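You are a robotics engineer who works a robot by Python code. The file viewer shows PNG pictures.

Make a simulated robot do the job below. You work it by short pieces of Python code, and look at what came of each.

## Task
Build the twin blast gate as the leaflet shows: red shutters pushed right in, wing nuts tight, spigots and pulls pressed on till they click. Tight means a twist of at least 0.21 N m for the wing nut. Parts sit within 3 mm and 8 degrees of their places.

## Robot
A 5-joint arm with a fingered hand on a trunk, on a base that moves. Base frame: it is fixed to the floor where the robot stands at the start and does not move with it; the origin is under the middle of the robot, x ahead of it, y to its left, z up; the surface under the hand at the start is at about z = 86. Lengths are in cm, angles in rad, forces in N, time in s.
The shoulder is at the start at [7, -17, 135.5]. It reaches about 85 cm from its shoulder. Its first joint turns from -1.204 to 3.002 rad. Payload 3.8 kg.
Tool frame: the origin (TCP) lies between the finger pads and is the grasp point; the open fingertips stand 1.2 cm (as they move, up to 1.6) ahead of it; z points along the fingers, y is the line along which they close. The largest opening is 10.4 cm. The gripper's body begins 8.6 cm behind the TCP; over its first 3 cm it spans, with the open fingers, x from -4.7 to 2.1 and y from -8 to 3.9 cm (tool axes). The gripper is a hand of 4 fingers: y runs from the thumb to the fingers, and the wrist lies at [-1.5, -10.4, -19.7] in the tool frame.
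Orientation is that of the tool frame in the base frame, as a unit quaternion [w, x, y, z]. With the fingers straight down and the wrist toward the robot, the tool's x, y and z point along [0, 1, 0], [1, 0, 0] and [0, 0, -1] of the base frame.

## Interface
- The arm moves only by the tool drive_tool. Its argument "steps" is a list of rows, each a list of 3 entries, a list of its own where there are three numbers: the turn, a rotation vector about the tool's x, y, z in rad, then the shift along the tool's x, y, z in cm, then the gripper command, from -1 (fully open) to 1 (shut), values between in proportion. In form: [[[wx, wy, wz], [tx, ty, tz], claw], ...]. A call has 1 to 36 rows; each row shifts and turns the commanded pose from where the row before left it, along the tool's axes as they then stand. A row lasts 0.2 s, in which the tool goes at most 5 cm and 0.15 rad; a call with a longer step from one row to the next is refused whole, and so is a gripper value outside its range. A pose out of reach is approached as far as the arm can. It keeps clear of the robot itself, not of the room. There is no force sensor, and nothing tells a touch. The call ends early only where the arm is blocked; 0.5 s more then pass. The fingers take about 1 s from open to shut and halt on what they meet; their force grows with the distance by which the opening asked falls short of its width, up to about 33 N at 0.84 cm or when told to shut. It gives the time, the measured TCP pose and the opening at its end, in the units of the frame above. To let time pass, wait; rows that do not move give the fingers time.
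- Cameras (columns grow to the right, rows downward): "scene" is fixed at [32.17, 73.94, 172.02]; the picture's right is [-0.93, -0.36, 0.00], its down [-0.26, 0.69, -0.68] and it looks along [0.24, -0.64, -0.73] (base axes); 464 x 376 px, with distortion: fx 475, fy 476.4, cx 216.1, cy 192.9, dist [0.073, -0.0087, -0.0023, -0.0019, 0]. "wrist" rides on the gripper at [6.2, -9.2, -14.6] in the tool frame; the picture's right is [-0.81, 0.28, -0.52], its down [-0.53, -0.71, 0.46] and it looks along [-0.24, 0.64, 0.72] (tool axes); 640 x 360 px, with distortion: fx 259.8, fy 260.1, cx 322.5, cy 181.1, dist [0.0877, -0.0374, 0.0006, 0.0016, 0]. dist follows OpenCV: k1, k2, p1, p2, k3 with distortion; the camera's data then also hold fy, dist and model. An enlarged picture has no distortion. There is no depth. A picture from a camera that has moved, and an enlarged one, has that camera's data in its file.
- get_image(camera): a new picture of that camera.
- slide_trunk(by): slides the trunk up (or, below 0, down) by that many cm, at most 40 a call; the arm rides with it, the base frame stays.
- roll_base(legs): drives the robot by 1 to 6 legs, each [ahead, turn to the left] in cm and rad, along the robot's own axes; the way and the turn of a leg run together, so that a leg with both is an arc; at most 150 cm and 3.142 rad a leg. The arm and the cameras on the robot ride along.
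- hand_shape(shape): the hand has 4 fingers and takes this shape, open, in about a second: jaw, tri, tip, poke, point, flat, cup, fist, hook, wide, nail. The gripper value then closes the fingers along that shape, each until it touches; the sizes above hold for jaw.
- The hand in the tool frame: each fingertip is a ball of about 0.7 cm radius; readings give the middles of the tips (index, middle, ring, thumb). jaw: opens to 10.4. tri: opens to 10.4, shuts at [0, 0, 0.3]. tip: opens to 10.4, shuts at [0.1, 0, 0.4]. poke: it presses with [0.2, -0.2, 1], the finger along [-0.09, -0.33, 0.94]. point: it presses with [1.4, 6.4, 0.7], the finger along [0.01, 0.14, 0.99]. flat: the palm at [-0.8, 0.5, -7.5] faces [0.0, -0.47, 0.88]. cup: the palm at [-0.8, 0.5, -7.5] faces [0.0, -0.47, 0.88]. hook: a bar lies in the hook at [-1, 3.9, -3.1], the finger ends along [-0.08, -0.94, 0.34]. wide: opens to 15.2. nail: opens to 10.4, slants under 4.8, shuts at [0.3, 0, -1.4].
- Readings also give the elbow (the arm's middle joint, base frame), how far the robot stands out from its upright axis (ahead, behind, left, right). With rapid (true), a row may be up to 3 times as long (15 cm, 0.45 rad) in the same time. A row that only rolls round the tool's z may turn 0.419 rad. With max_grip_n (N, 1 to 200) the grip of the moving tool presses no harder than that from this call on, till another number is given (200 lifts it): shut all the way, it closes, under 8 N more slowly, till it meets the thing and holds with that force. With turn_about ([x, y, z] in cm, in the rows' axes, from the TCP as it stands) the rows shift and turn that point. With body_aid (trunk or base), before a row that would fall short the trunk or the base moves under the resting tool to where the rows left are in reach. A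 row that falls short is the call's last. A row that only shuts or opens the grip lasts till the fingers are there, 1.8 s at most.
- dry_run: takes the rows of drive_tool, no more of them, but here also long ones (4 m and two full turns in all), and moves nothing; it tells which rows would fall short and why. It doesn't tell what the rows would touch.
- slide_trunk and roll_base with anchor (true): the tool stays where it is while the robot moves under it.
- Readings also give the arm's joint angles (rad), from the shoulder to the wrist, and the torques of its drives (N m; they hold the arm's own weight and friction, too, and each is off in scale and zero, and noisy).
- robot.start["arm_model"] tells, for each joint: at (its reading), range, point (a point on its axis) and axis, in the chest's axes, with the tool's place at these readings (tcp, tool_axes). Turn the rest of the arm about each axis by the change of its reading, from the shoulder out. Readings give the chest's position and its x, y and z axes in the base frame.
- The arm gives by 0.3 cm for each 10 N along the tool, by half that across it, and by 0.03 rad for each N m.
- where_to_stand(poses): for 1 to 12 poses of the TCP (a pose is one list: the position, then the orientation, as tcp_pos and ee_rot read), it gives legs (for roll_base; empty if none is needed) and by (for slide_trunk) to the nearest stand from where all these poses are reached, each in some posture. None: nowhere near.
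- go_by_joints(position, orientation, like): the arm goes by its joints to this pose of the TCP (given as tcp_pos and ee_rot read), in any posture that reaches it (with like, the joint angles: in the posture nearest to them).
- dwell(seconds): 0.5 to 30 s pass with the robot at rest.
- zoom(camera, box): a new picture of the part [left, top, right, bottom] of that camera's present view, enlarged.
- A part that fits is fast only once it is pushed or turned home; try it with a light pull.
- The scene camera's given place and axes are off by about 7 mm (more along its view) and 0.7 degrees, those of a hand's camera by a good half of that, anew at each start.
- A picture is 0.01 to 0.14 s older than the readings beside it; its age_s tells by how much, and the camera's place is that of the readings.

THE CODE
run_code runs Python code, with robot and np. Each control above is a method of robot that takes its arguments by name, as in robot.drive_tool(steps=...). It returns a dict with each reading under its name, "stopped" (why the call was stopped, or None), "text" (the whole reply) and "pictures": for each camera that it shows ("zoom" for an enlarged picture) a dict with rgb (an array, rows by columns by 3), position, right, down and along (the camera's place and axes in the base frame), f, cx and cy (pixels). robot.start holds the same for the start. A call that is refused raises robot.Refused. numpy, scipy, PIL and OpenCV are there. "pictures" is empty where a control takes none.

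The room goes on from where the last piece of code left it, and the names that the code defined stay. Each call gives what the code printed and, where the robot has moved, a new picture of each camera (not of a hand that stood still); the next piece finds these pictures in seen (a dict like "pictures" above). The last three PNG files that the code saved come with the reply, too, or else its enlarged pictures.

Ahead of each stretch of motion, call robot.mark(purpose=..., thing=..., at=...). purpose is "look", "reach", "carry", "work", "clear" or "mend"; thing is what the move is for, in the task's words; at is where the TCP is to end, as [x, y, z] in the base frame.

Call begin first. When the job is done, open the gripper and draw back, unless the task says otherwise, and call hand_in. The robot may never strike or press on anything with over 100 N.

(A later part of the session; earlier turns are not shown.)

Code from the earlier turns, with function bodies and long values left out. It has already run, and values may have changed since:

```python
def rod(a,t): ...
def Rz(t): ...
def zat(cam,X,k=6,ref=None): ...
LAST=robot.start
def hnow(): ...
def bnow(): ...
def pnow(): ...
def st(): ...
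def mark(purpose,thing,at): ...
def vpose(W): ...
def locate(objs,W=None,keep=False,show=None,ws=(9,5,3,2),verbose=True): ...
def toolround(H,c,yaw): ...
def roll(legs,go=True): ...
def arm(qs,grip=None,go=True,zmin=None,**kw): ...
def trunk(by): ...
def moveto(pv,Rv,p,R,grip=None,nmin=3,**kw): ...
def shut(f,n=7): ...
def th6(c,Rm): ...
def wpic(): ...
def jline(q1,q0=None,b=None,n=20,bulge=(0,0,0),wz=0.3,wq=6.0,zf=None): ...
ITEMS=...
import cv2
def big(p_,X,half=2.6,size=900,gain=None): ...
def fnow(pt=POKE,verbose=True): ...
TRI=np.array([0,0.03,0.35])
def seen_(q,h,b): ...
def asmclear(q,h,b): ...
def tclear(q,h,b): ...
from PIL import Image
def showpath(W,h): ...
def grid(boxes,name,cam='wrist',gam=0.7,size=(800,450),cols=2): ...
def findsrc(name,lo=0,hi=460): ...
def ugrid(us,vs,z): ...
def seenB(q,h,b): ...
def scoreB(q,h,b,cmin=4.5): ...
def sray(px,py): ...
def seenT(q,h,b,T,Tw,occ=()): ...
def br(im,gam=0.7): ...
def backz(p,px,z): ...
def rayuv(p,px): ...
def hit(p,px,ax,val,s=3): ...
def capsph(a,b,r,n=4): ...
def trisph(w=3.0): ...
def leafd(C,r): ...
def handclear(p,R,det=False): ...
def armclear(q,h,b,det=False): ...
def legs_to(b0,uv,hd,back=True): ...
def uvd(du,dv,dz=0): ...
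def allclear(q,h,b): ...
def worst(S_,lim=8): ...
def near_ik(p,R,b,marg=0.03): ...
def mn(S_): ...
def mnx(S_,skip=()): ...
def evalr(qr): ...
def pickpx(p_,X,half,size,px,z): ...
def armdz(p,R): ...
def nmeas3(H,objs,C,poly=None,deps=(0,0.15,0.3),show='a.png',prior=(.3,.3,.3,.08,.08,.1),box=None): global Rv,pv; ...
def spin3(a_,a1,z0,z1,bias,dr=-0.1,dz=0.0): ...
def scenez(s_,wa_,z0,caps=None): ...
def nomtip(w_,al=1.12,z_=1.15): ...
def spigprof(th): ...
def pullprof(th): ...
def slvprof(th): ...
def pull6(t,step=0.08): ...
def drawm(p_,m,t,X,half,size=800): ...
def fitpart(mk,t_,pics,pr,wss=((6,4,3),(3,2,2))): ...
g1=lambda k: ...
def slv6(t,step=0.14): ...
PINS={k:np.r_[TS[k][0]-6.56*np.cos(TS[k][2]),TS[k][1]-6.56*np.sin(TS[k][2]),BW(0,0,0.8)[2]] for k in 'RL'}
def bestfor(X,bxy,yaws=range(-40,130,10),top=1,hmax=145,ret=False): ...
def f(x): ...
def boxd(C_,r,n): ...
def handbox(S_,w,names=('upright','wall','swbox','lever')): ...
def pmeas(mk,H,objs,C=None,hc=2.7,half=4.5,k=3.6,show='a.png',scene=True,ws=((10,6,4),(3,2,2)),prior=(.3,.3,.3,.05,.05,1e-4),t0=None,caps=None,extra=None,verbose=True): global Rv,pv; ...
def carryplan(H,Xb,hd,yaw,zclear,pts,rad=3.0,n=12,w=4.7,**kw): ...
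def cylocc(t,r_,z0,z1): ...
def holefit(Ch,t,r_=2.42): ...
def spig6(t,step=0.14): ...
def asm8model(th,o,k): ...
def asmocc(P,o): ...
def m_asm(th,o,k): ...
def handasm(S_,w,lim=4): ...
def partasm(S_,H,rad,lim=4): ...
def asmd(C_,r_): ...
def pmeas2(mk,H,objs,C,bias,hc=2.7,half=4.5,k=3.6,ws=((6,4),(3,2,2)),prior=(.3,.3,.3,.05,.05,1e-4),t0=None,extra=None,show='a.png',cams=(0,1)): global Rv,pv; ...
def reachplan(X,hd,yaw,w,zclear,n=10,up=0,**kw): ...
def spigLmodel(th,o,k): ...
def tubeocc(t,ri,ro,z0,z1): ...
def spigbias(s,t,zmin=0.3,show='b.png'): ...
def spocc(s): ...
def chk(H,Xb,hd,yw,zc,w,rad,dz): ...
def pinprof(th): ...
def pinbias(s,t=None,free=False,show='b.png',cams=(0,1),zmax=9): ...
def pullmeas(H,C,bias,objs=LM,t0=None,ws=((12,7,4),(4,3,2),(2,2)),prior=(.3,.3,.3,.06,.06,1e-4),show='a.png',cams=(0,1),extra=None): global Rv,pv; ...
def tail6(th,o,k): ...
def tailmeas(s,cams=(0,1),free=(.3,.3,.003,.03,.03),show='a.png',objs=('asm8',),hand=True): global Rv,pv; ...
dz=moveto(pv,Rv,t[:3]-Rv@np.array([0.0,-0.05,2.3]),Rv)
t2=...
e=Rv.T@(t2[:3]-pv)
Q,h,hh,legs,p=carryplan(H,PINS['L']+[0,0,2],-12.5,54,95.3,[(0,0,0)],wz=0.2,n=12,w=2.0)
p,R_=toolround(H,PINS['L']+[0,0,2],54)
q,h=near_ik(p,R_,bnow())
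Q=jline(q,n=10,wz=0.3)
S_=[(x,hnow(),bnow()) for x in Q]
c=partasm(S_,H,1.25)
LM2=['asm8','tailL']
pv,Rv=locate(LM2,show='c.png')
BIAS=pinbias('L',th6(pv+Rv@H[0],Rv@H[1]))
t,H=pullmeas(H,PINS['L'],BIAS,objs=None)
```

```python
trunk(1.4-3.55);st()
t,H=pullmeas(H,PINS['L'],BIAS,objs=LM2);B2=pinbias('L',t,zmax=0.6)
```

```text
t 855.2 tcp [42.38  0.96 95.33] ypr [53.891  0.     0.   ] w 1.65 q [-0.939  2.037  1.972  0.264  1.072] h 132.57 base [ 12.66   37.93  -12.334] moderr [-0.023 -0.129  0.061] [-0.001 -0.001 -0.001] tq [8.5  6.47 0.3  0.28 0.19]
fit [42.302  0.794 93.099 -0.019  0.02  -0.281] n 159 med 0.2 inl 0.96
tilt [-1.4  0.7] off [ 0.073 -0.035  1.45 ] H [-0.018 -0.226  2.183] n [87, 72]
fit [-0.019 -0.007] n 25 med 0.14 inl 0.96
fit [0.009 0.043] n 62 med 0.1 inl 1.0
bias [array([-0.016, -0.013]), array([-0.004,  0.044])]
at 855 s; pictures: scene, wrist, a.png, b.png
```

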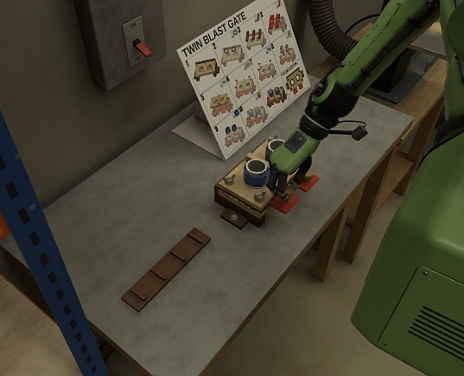

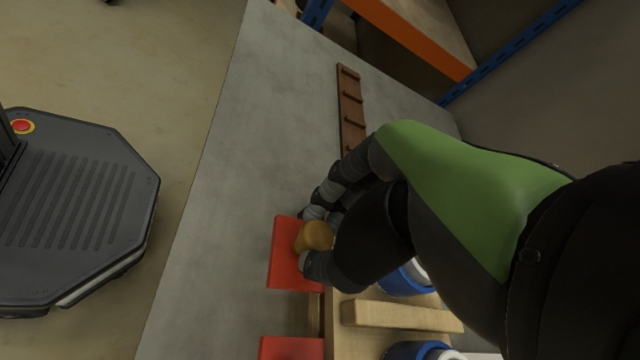

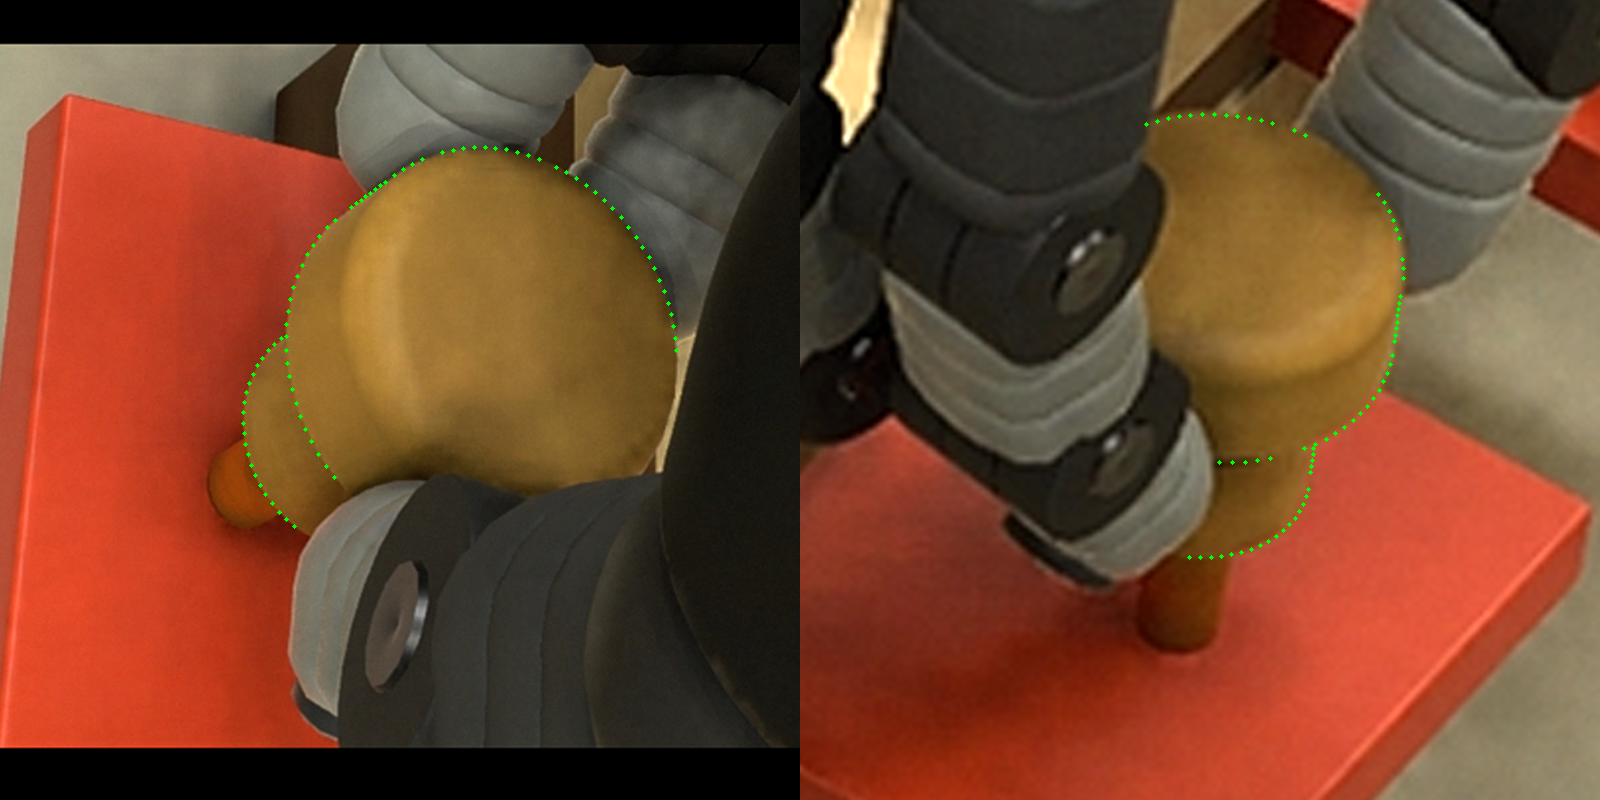

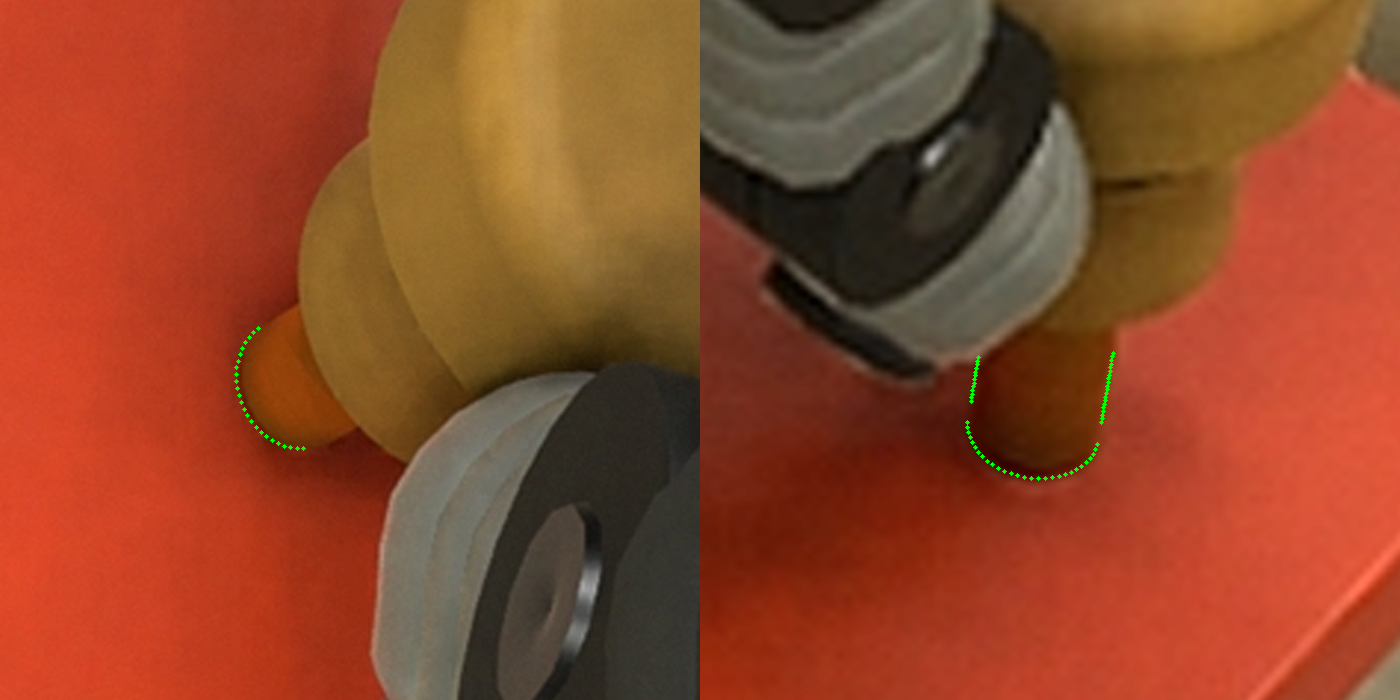

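```python
trunk(-0.9);st();fnow(TRI)
t,H=pullmeas(H,PINS['L'],BIAS,objs=LM2)
```

```text
t 855.8 tcp [42.33  0.94 94.4 ] ypr [53.891 -0.218  0.071] w 1.65 q [-0.941  2.033  1.97   0.265  1.07 ] h 131.77 base [ 12.62   37.77  -12.328] moderr [0.046 0.07  0.028] [ 0.002 -0.003  0.001] tq [9.3  6.52 0.13 0.11 0.17]
F [ 4.   2.1 -3.1] |F| 5.5 dir 27 resid [ 0.08 -0.39  0.01  0.01 -0.02]
fit [42.212  0.768 92.224 -0.009  0.03  -0.283] n 163 med 0.16 inl 0.98
tilt [-1.   1.5] off [-0.005 -0.087  0.576] H [ 0.003 -0.196  2.224] n [88, 75]
at 856 s; pictures: scene, wrist, a.png
```

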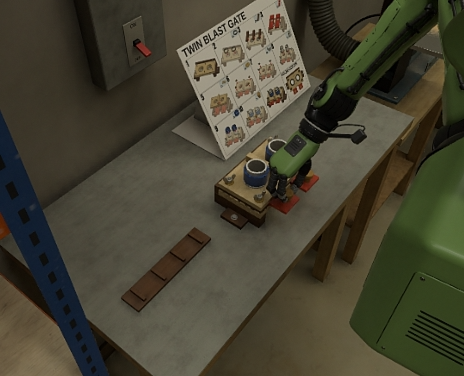

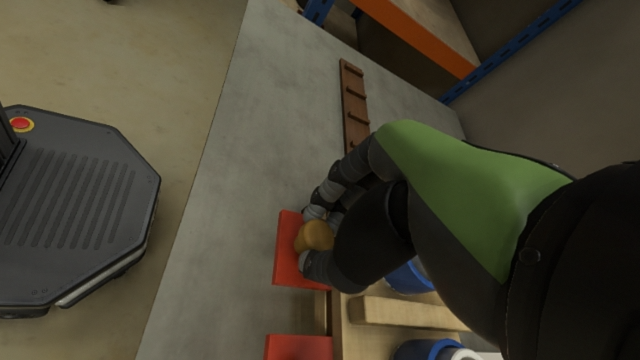

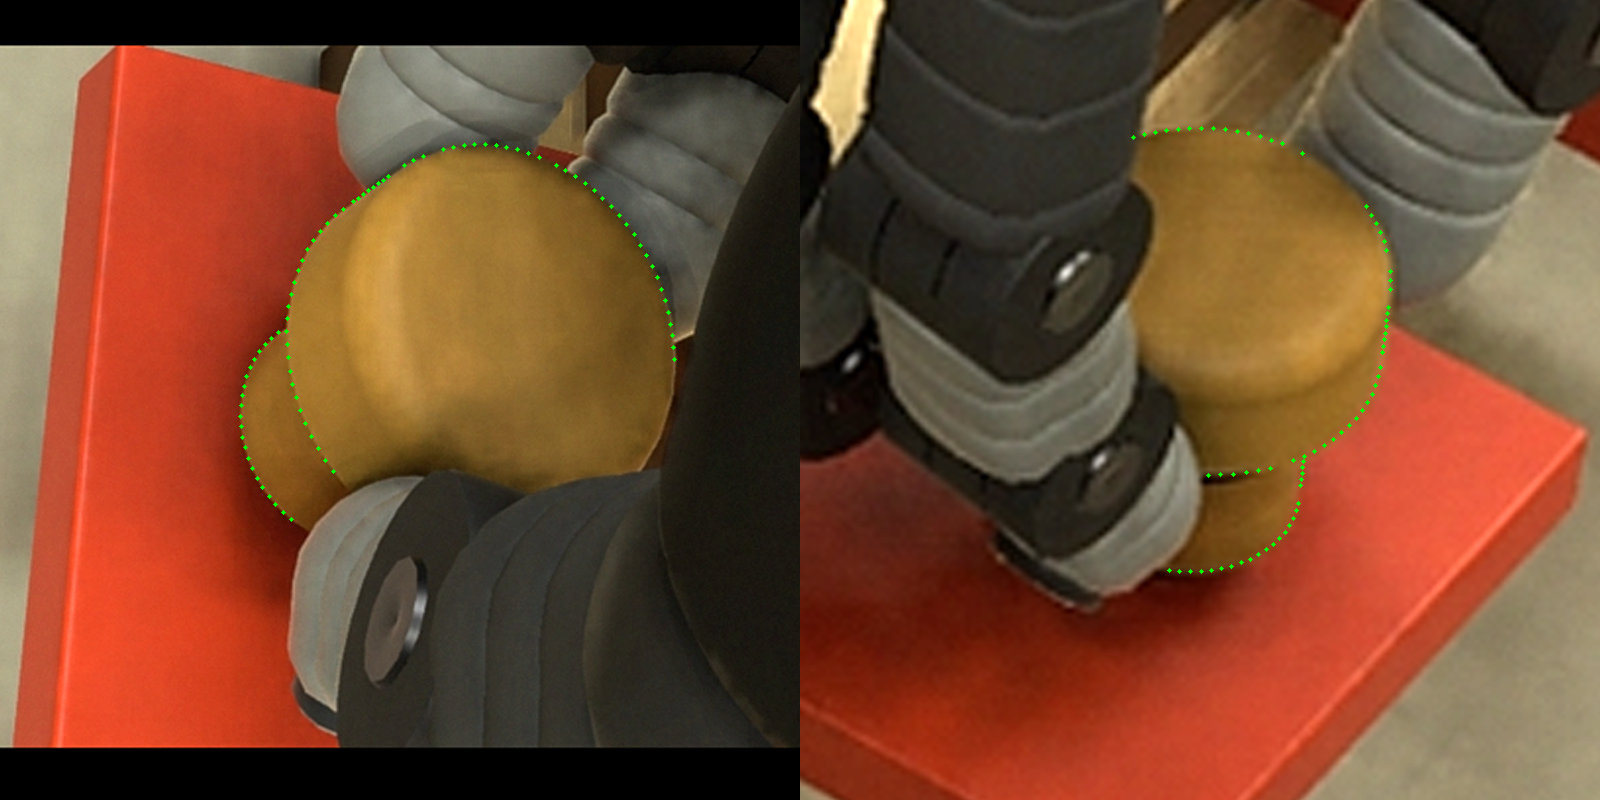

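```python
mark('work','pull',pnow()-[0,0,0.58])
shut(25,2)
trunk(-1.15);st();fnow(TRI)
pv,Rv=locate(LM2,verbose=False)
ts,_=pullmeas(H,PINS['L'],BIAS,objs=None,t0=np.r_[PINS['L'],0,0,0],cams=(1,),prior=(.02,.02,.3,.01,.01,1e-4),show='b.png')
Sb=zat('scene',PINS['L']+[0,0,1],6)
```

```text
t 857.6 tcp [42.57  0.87 93.7 ] ypr [54.     0.183 -0.18 ] w 1.36 q [-0.932  2.046  1.972  0.262  1.08 ] h 130.69 base [ 12.5    37.98  -12.357] moderr [-0.01  -0.188  0.037] [0.    0.    0.002] tq [ 3.74  5.42  0.66 -0.07  0.15]
F [  0.6   3.5 -17. ] |F| 17.3 dir 81 resid [-0.   -0.11 -0.02  0.03 -0.04]
fit [42.241  0.852 91.668  0.015 -0.003  0.   ] n 83 med 0.15 inl 0.95
tilt [0.9 0.1] off [-0.003  0.002  0.019] H [ 0.222 -0.239  1.848] n [83]
at 858 s; pictures: scene, wrist, b.png
```

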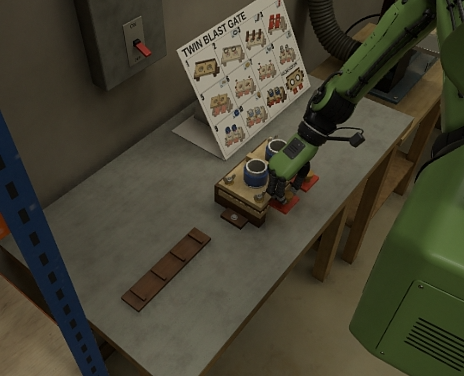

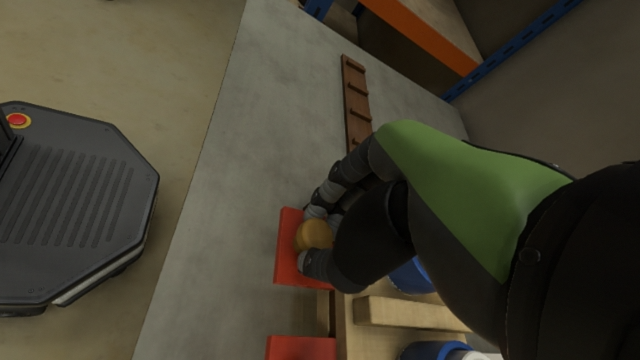

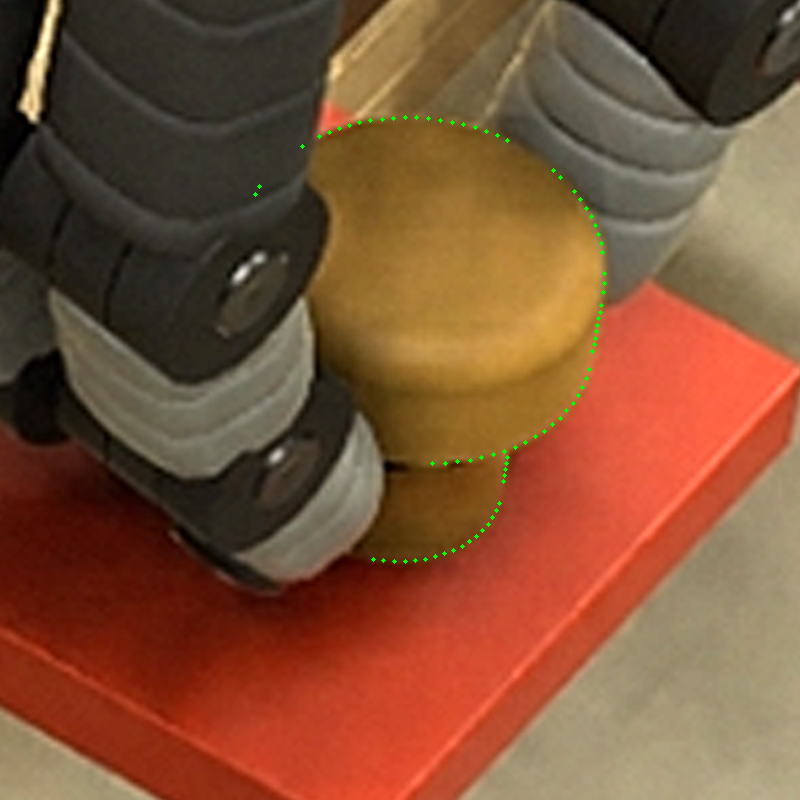

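```python
trunk(0.65);fnow(TRI)
shut(3,2);st()
trunk(0.45);st();fnow(TRI)
Sc=zat('scene',PINS['L']+[0,0,1],6)
Image.fromarray(np.hstack([big(s,PINS['L']+[0,0,1],3.4,800)[0] for s in (Sb,Sc)])).save('a.png')
PULLS=['R','L'];locate.W=wpic();pv,Rv=vpose(locate.W)
thL=tailmeas('L',cams=(1,),show='c.png')
Rl=Rz(thL[3])@rod(np.array([0,1.,0]),thL[4]);pin=thL[:3]+Rl@[-6.56,0,0.8]
ts,_=pullmeas(H,pin,[(0,0),(0,0)],objs=None,t0=np.r_[pin,0,0,0],cams=(1,),prior=(.02,.02,.3,.01,.01,1e-4),show='b.png')
```

```text
F [-0.4 -0.6  2. ] |F| 2.1 dir -122 resid [ 0.08 -0.53 -0.01  0.03 -0.05]
t 859.6 tcp [42.31  1.04 93.81] ypr [53.891 -0.109  0.036] w 0.0 q [-0.939  2.033  1.97   0.267  1.07 ] h 131.19 base [ 12.65   37.83  -12.334] moderr [-0.053  0.092 -0.054] [-0.001 -0.001  0.   ] tq [8.77 6.78 0.18 0.36 0.26]
t 860.5 tcp [42.42  0.97 94.33] ypr [53.891 -0.109  0.036] w 0.0 q [-0.939  2.035  1.972  0.264  1.072] h 131.61 base [ 12.64   37.85  -12.328] moderr [ 0.055 -0.042  0.036] [ 0.    -0.002  0.001] tq [9.41 6.8  0.31 0.35 0.28]
F [1.1 0.7 0.6] |F| 1.5 dir 33 resid [ 0.05 -0.09  0.03 -0.03  0.04]
fit [48.164 -0.872 90.849 -0.306  0.01 ] n 70 med 0.13 inl 1.0
L centre [-2.577  4.396  0.   ] yaw 0.47 pitch 0.57 pin [-9.129  4.342  0.865]
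fit [41.873  1.092 92.051  0.002 -0.008  0.   ] n 29 med 0.46 inl 0.66
tilt [ 0.3 -0.4] off [-0.039 -0.021  0.338] H [ 0.391 -0.219  2.368] n [29]
at 861 s; pictures: scene, wrist, a.png, c.png, b.png
```

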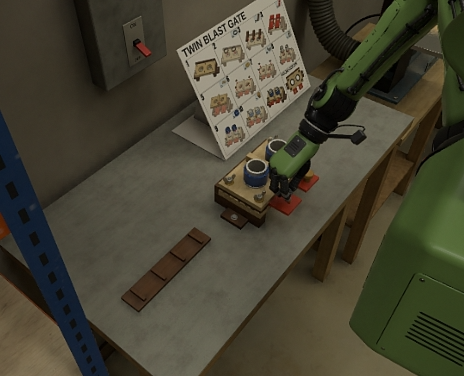

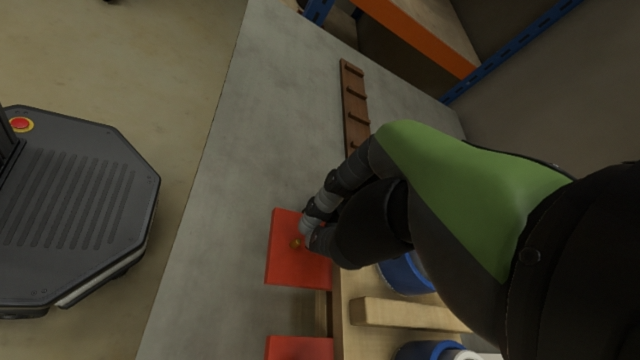

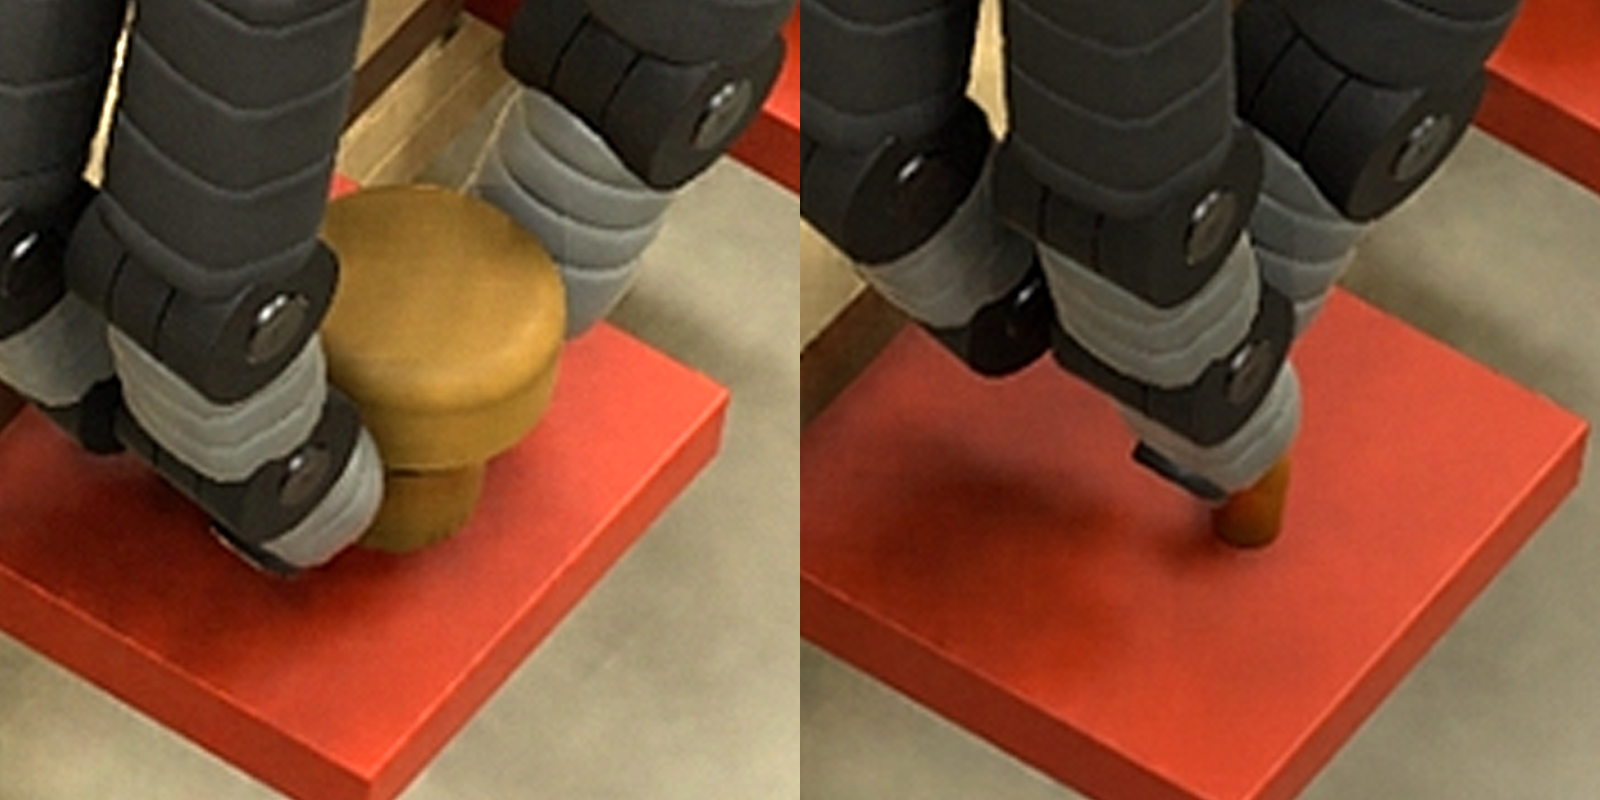

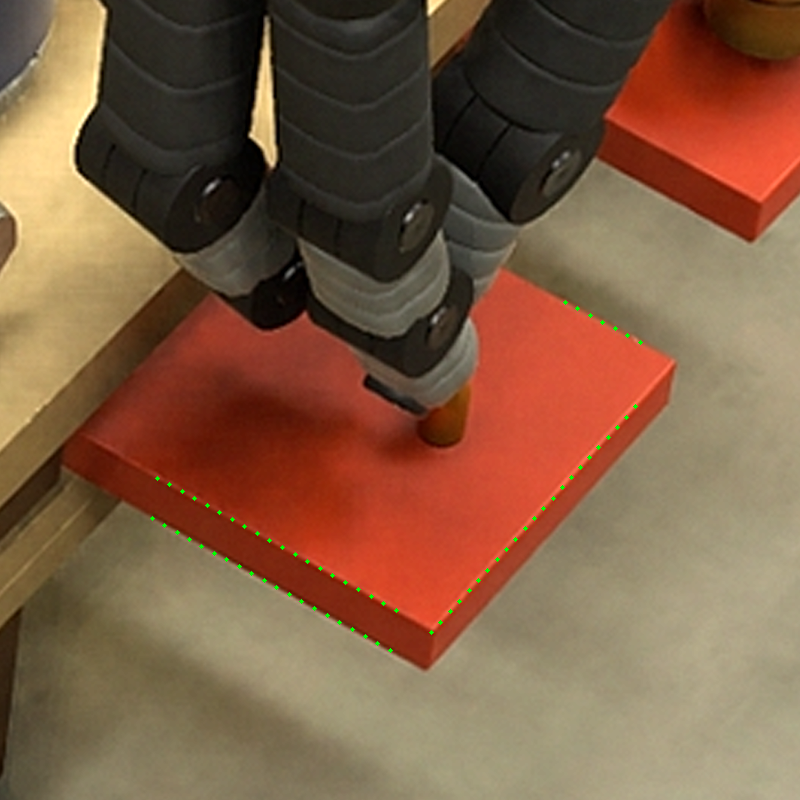

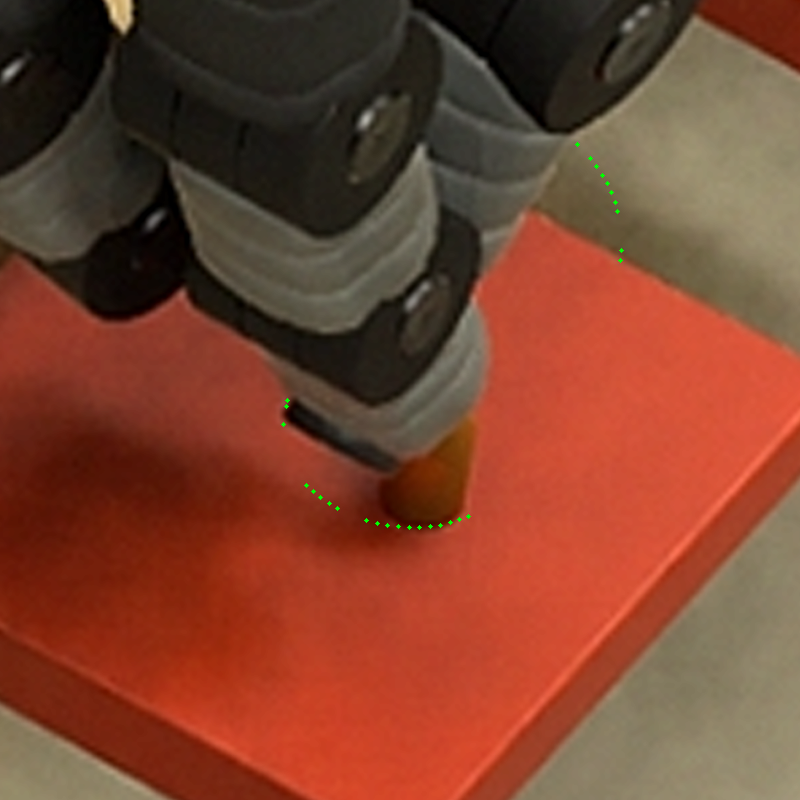

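```python
def mosaic(cam,nx,ny,name,W_,H_,ov=6):
    rows=[]
    for j in range(ny):
        r=[]
        for i in range(nx):
            box=[int(i*W_/nx),int(j*H_/ny),int((i+1)*W_/nx),int((j+1)*H_/ny)]
            z=robot.zoom(camera=cam,box=box)['pictures']['zoom'];r.append(z['rgb'])
        rows.append(np.hstack(r))
    im=np.vstack(rows);Image.fromarray(im).save(name);return im
im=mosaic('scene',4,4,'a.png',464,376);print(im.shape)
im2=mosaic('wrist',3,3,'b.png',640,360);print(im2.shape)
```

```text
(1520, 1856, 3)
(1074, 1920, 3)
at 861 s; pictures: a.png, b.png
```

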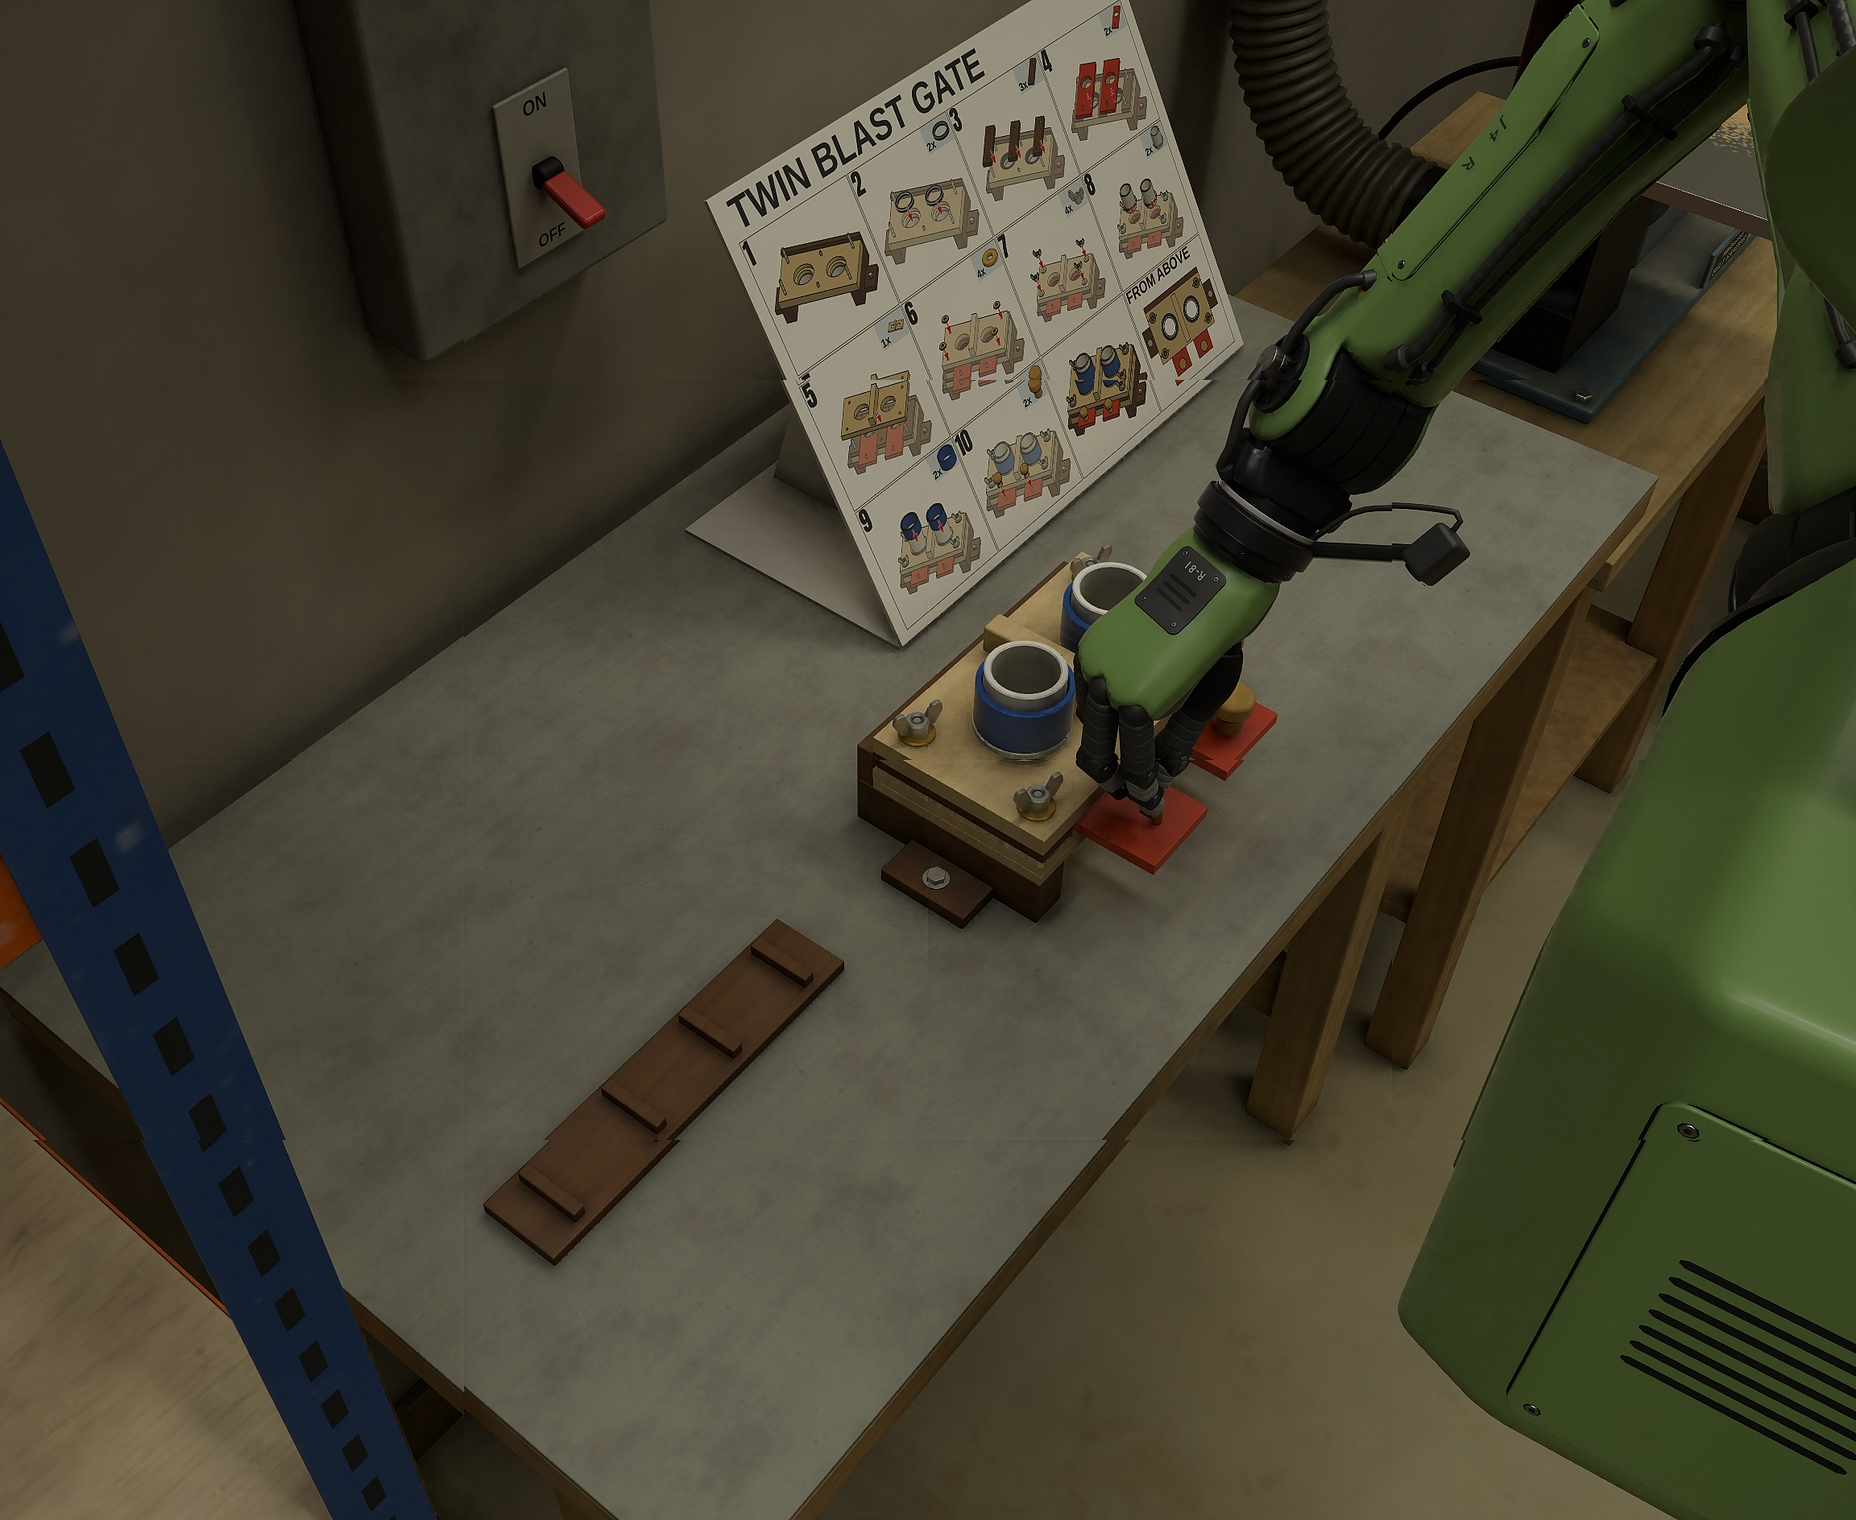

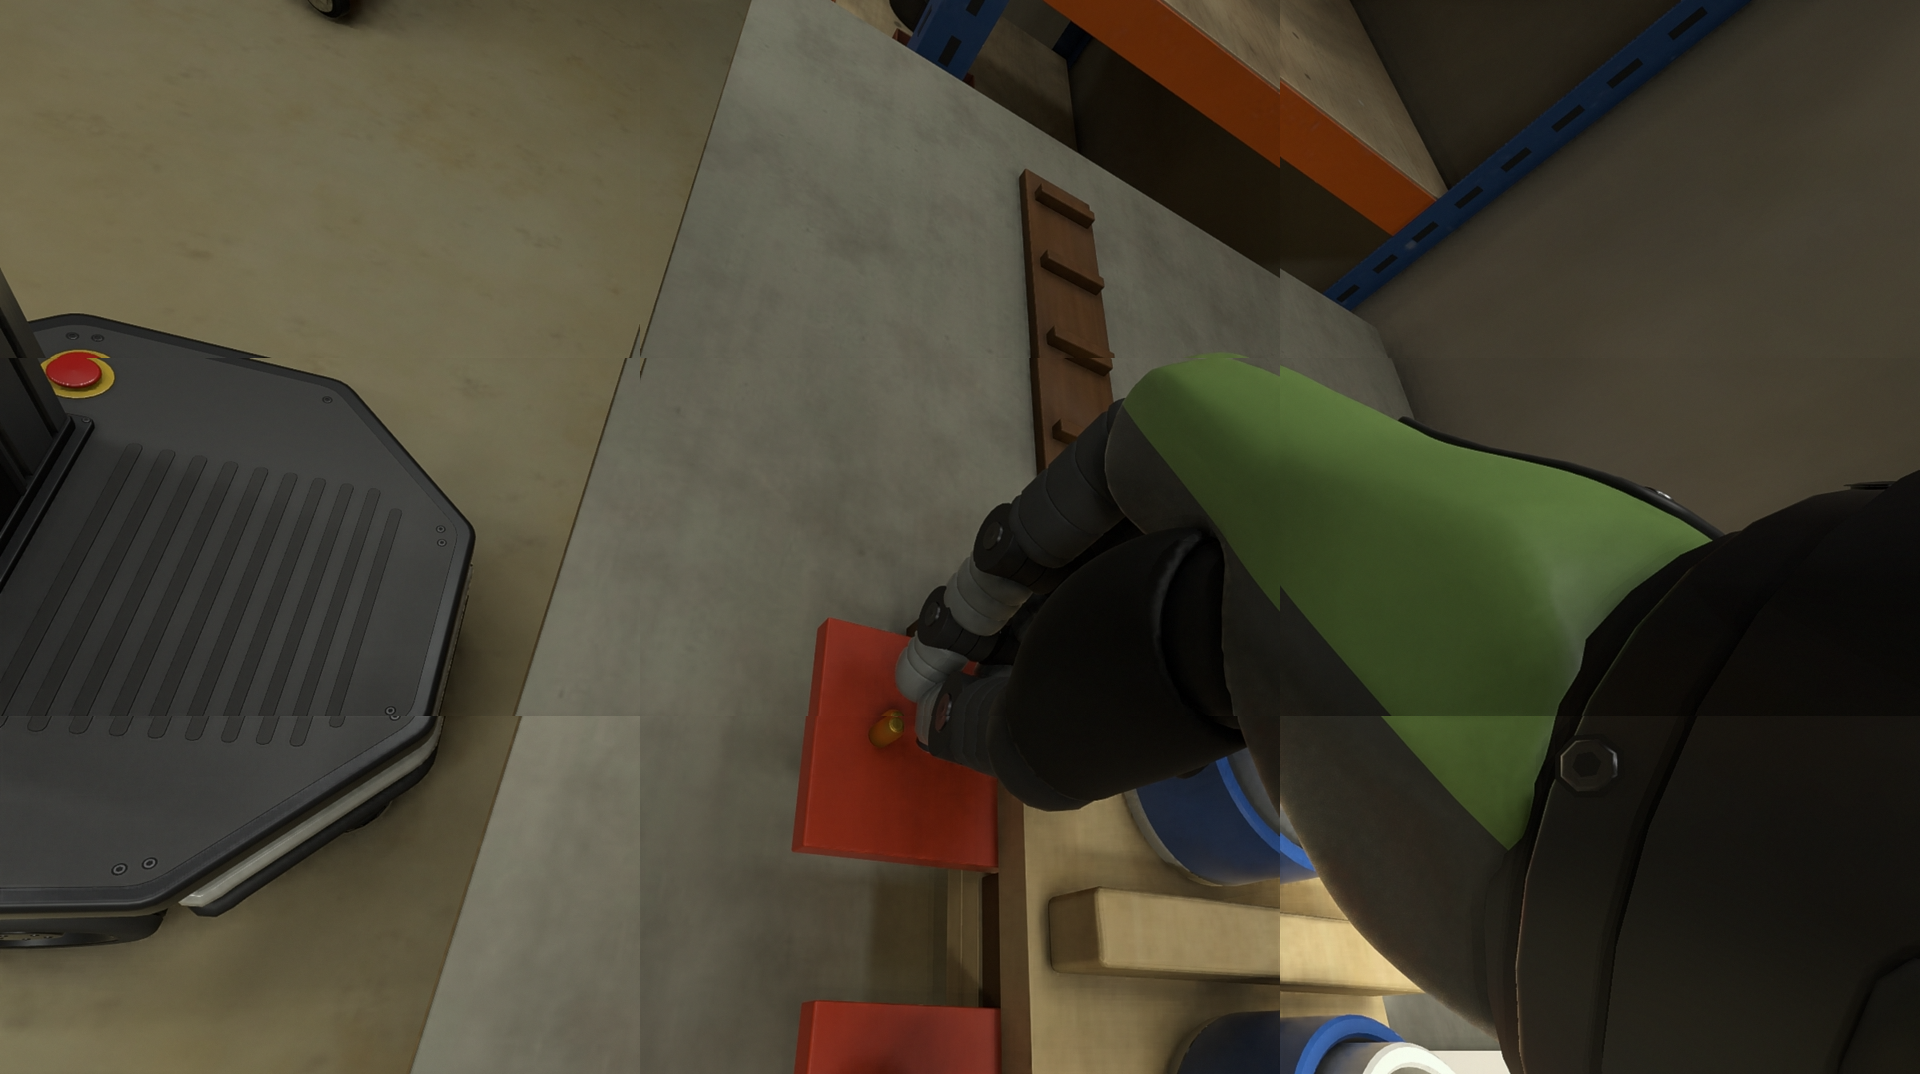

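```python
print(np.array(LAST['fingertips']),LAST['grip_width'])
def zb(cam,box,g=0.55,s=2):
    z=robot.zoom(camera=cam,box=box)['pictures']['zoom']['rgb'];im=(255*(z/255.)**g).astype(np.uint8);return cv2.resize(im,None,fx=s,fy=s,interpolation=cv2.INTER_CUBIC)
Image.fromarray(zb('scene',[255,150,330,211],s=3)).save('a.png')
Image.fromarray(zb('wrist',[290,160,440,270],g=0.4,s=2)).save('b.png')
```

```text
[[ 0.94  0.53  0.4 ]
 [-0.98  0.46  0.34]
 [-2.55 -0.6  -6.22]
 [ 0.08 -0.24  0.18]] 0.0
at 861 s; pictures: a.png, b.png
```

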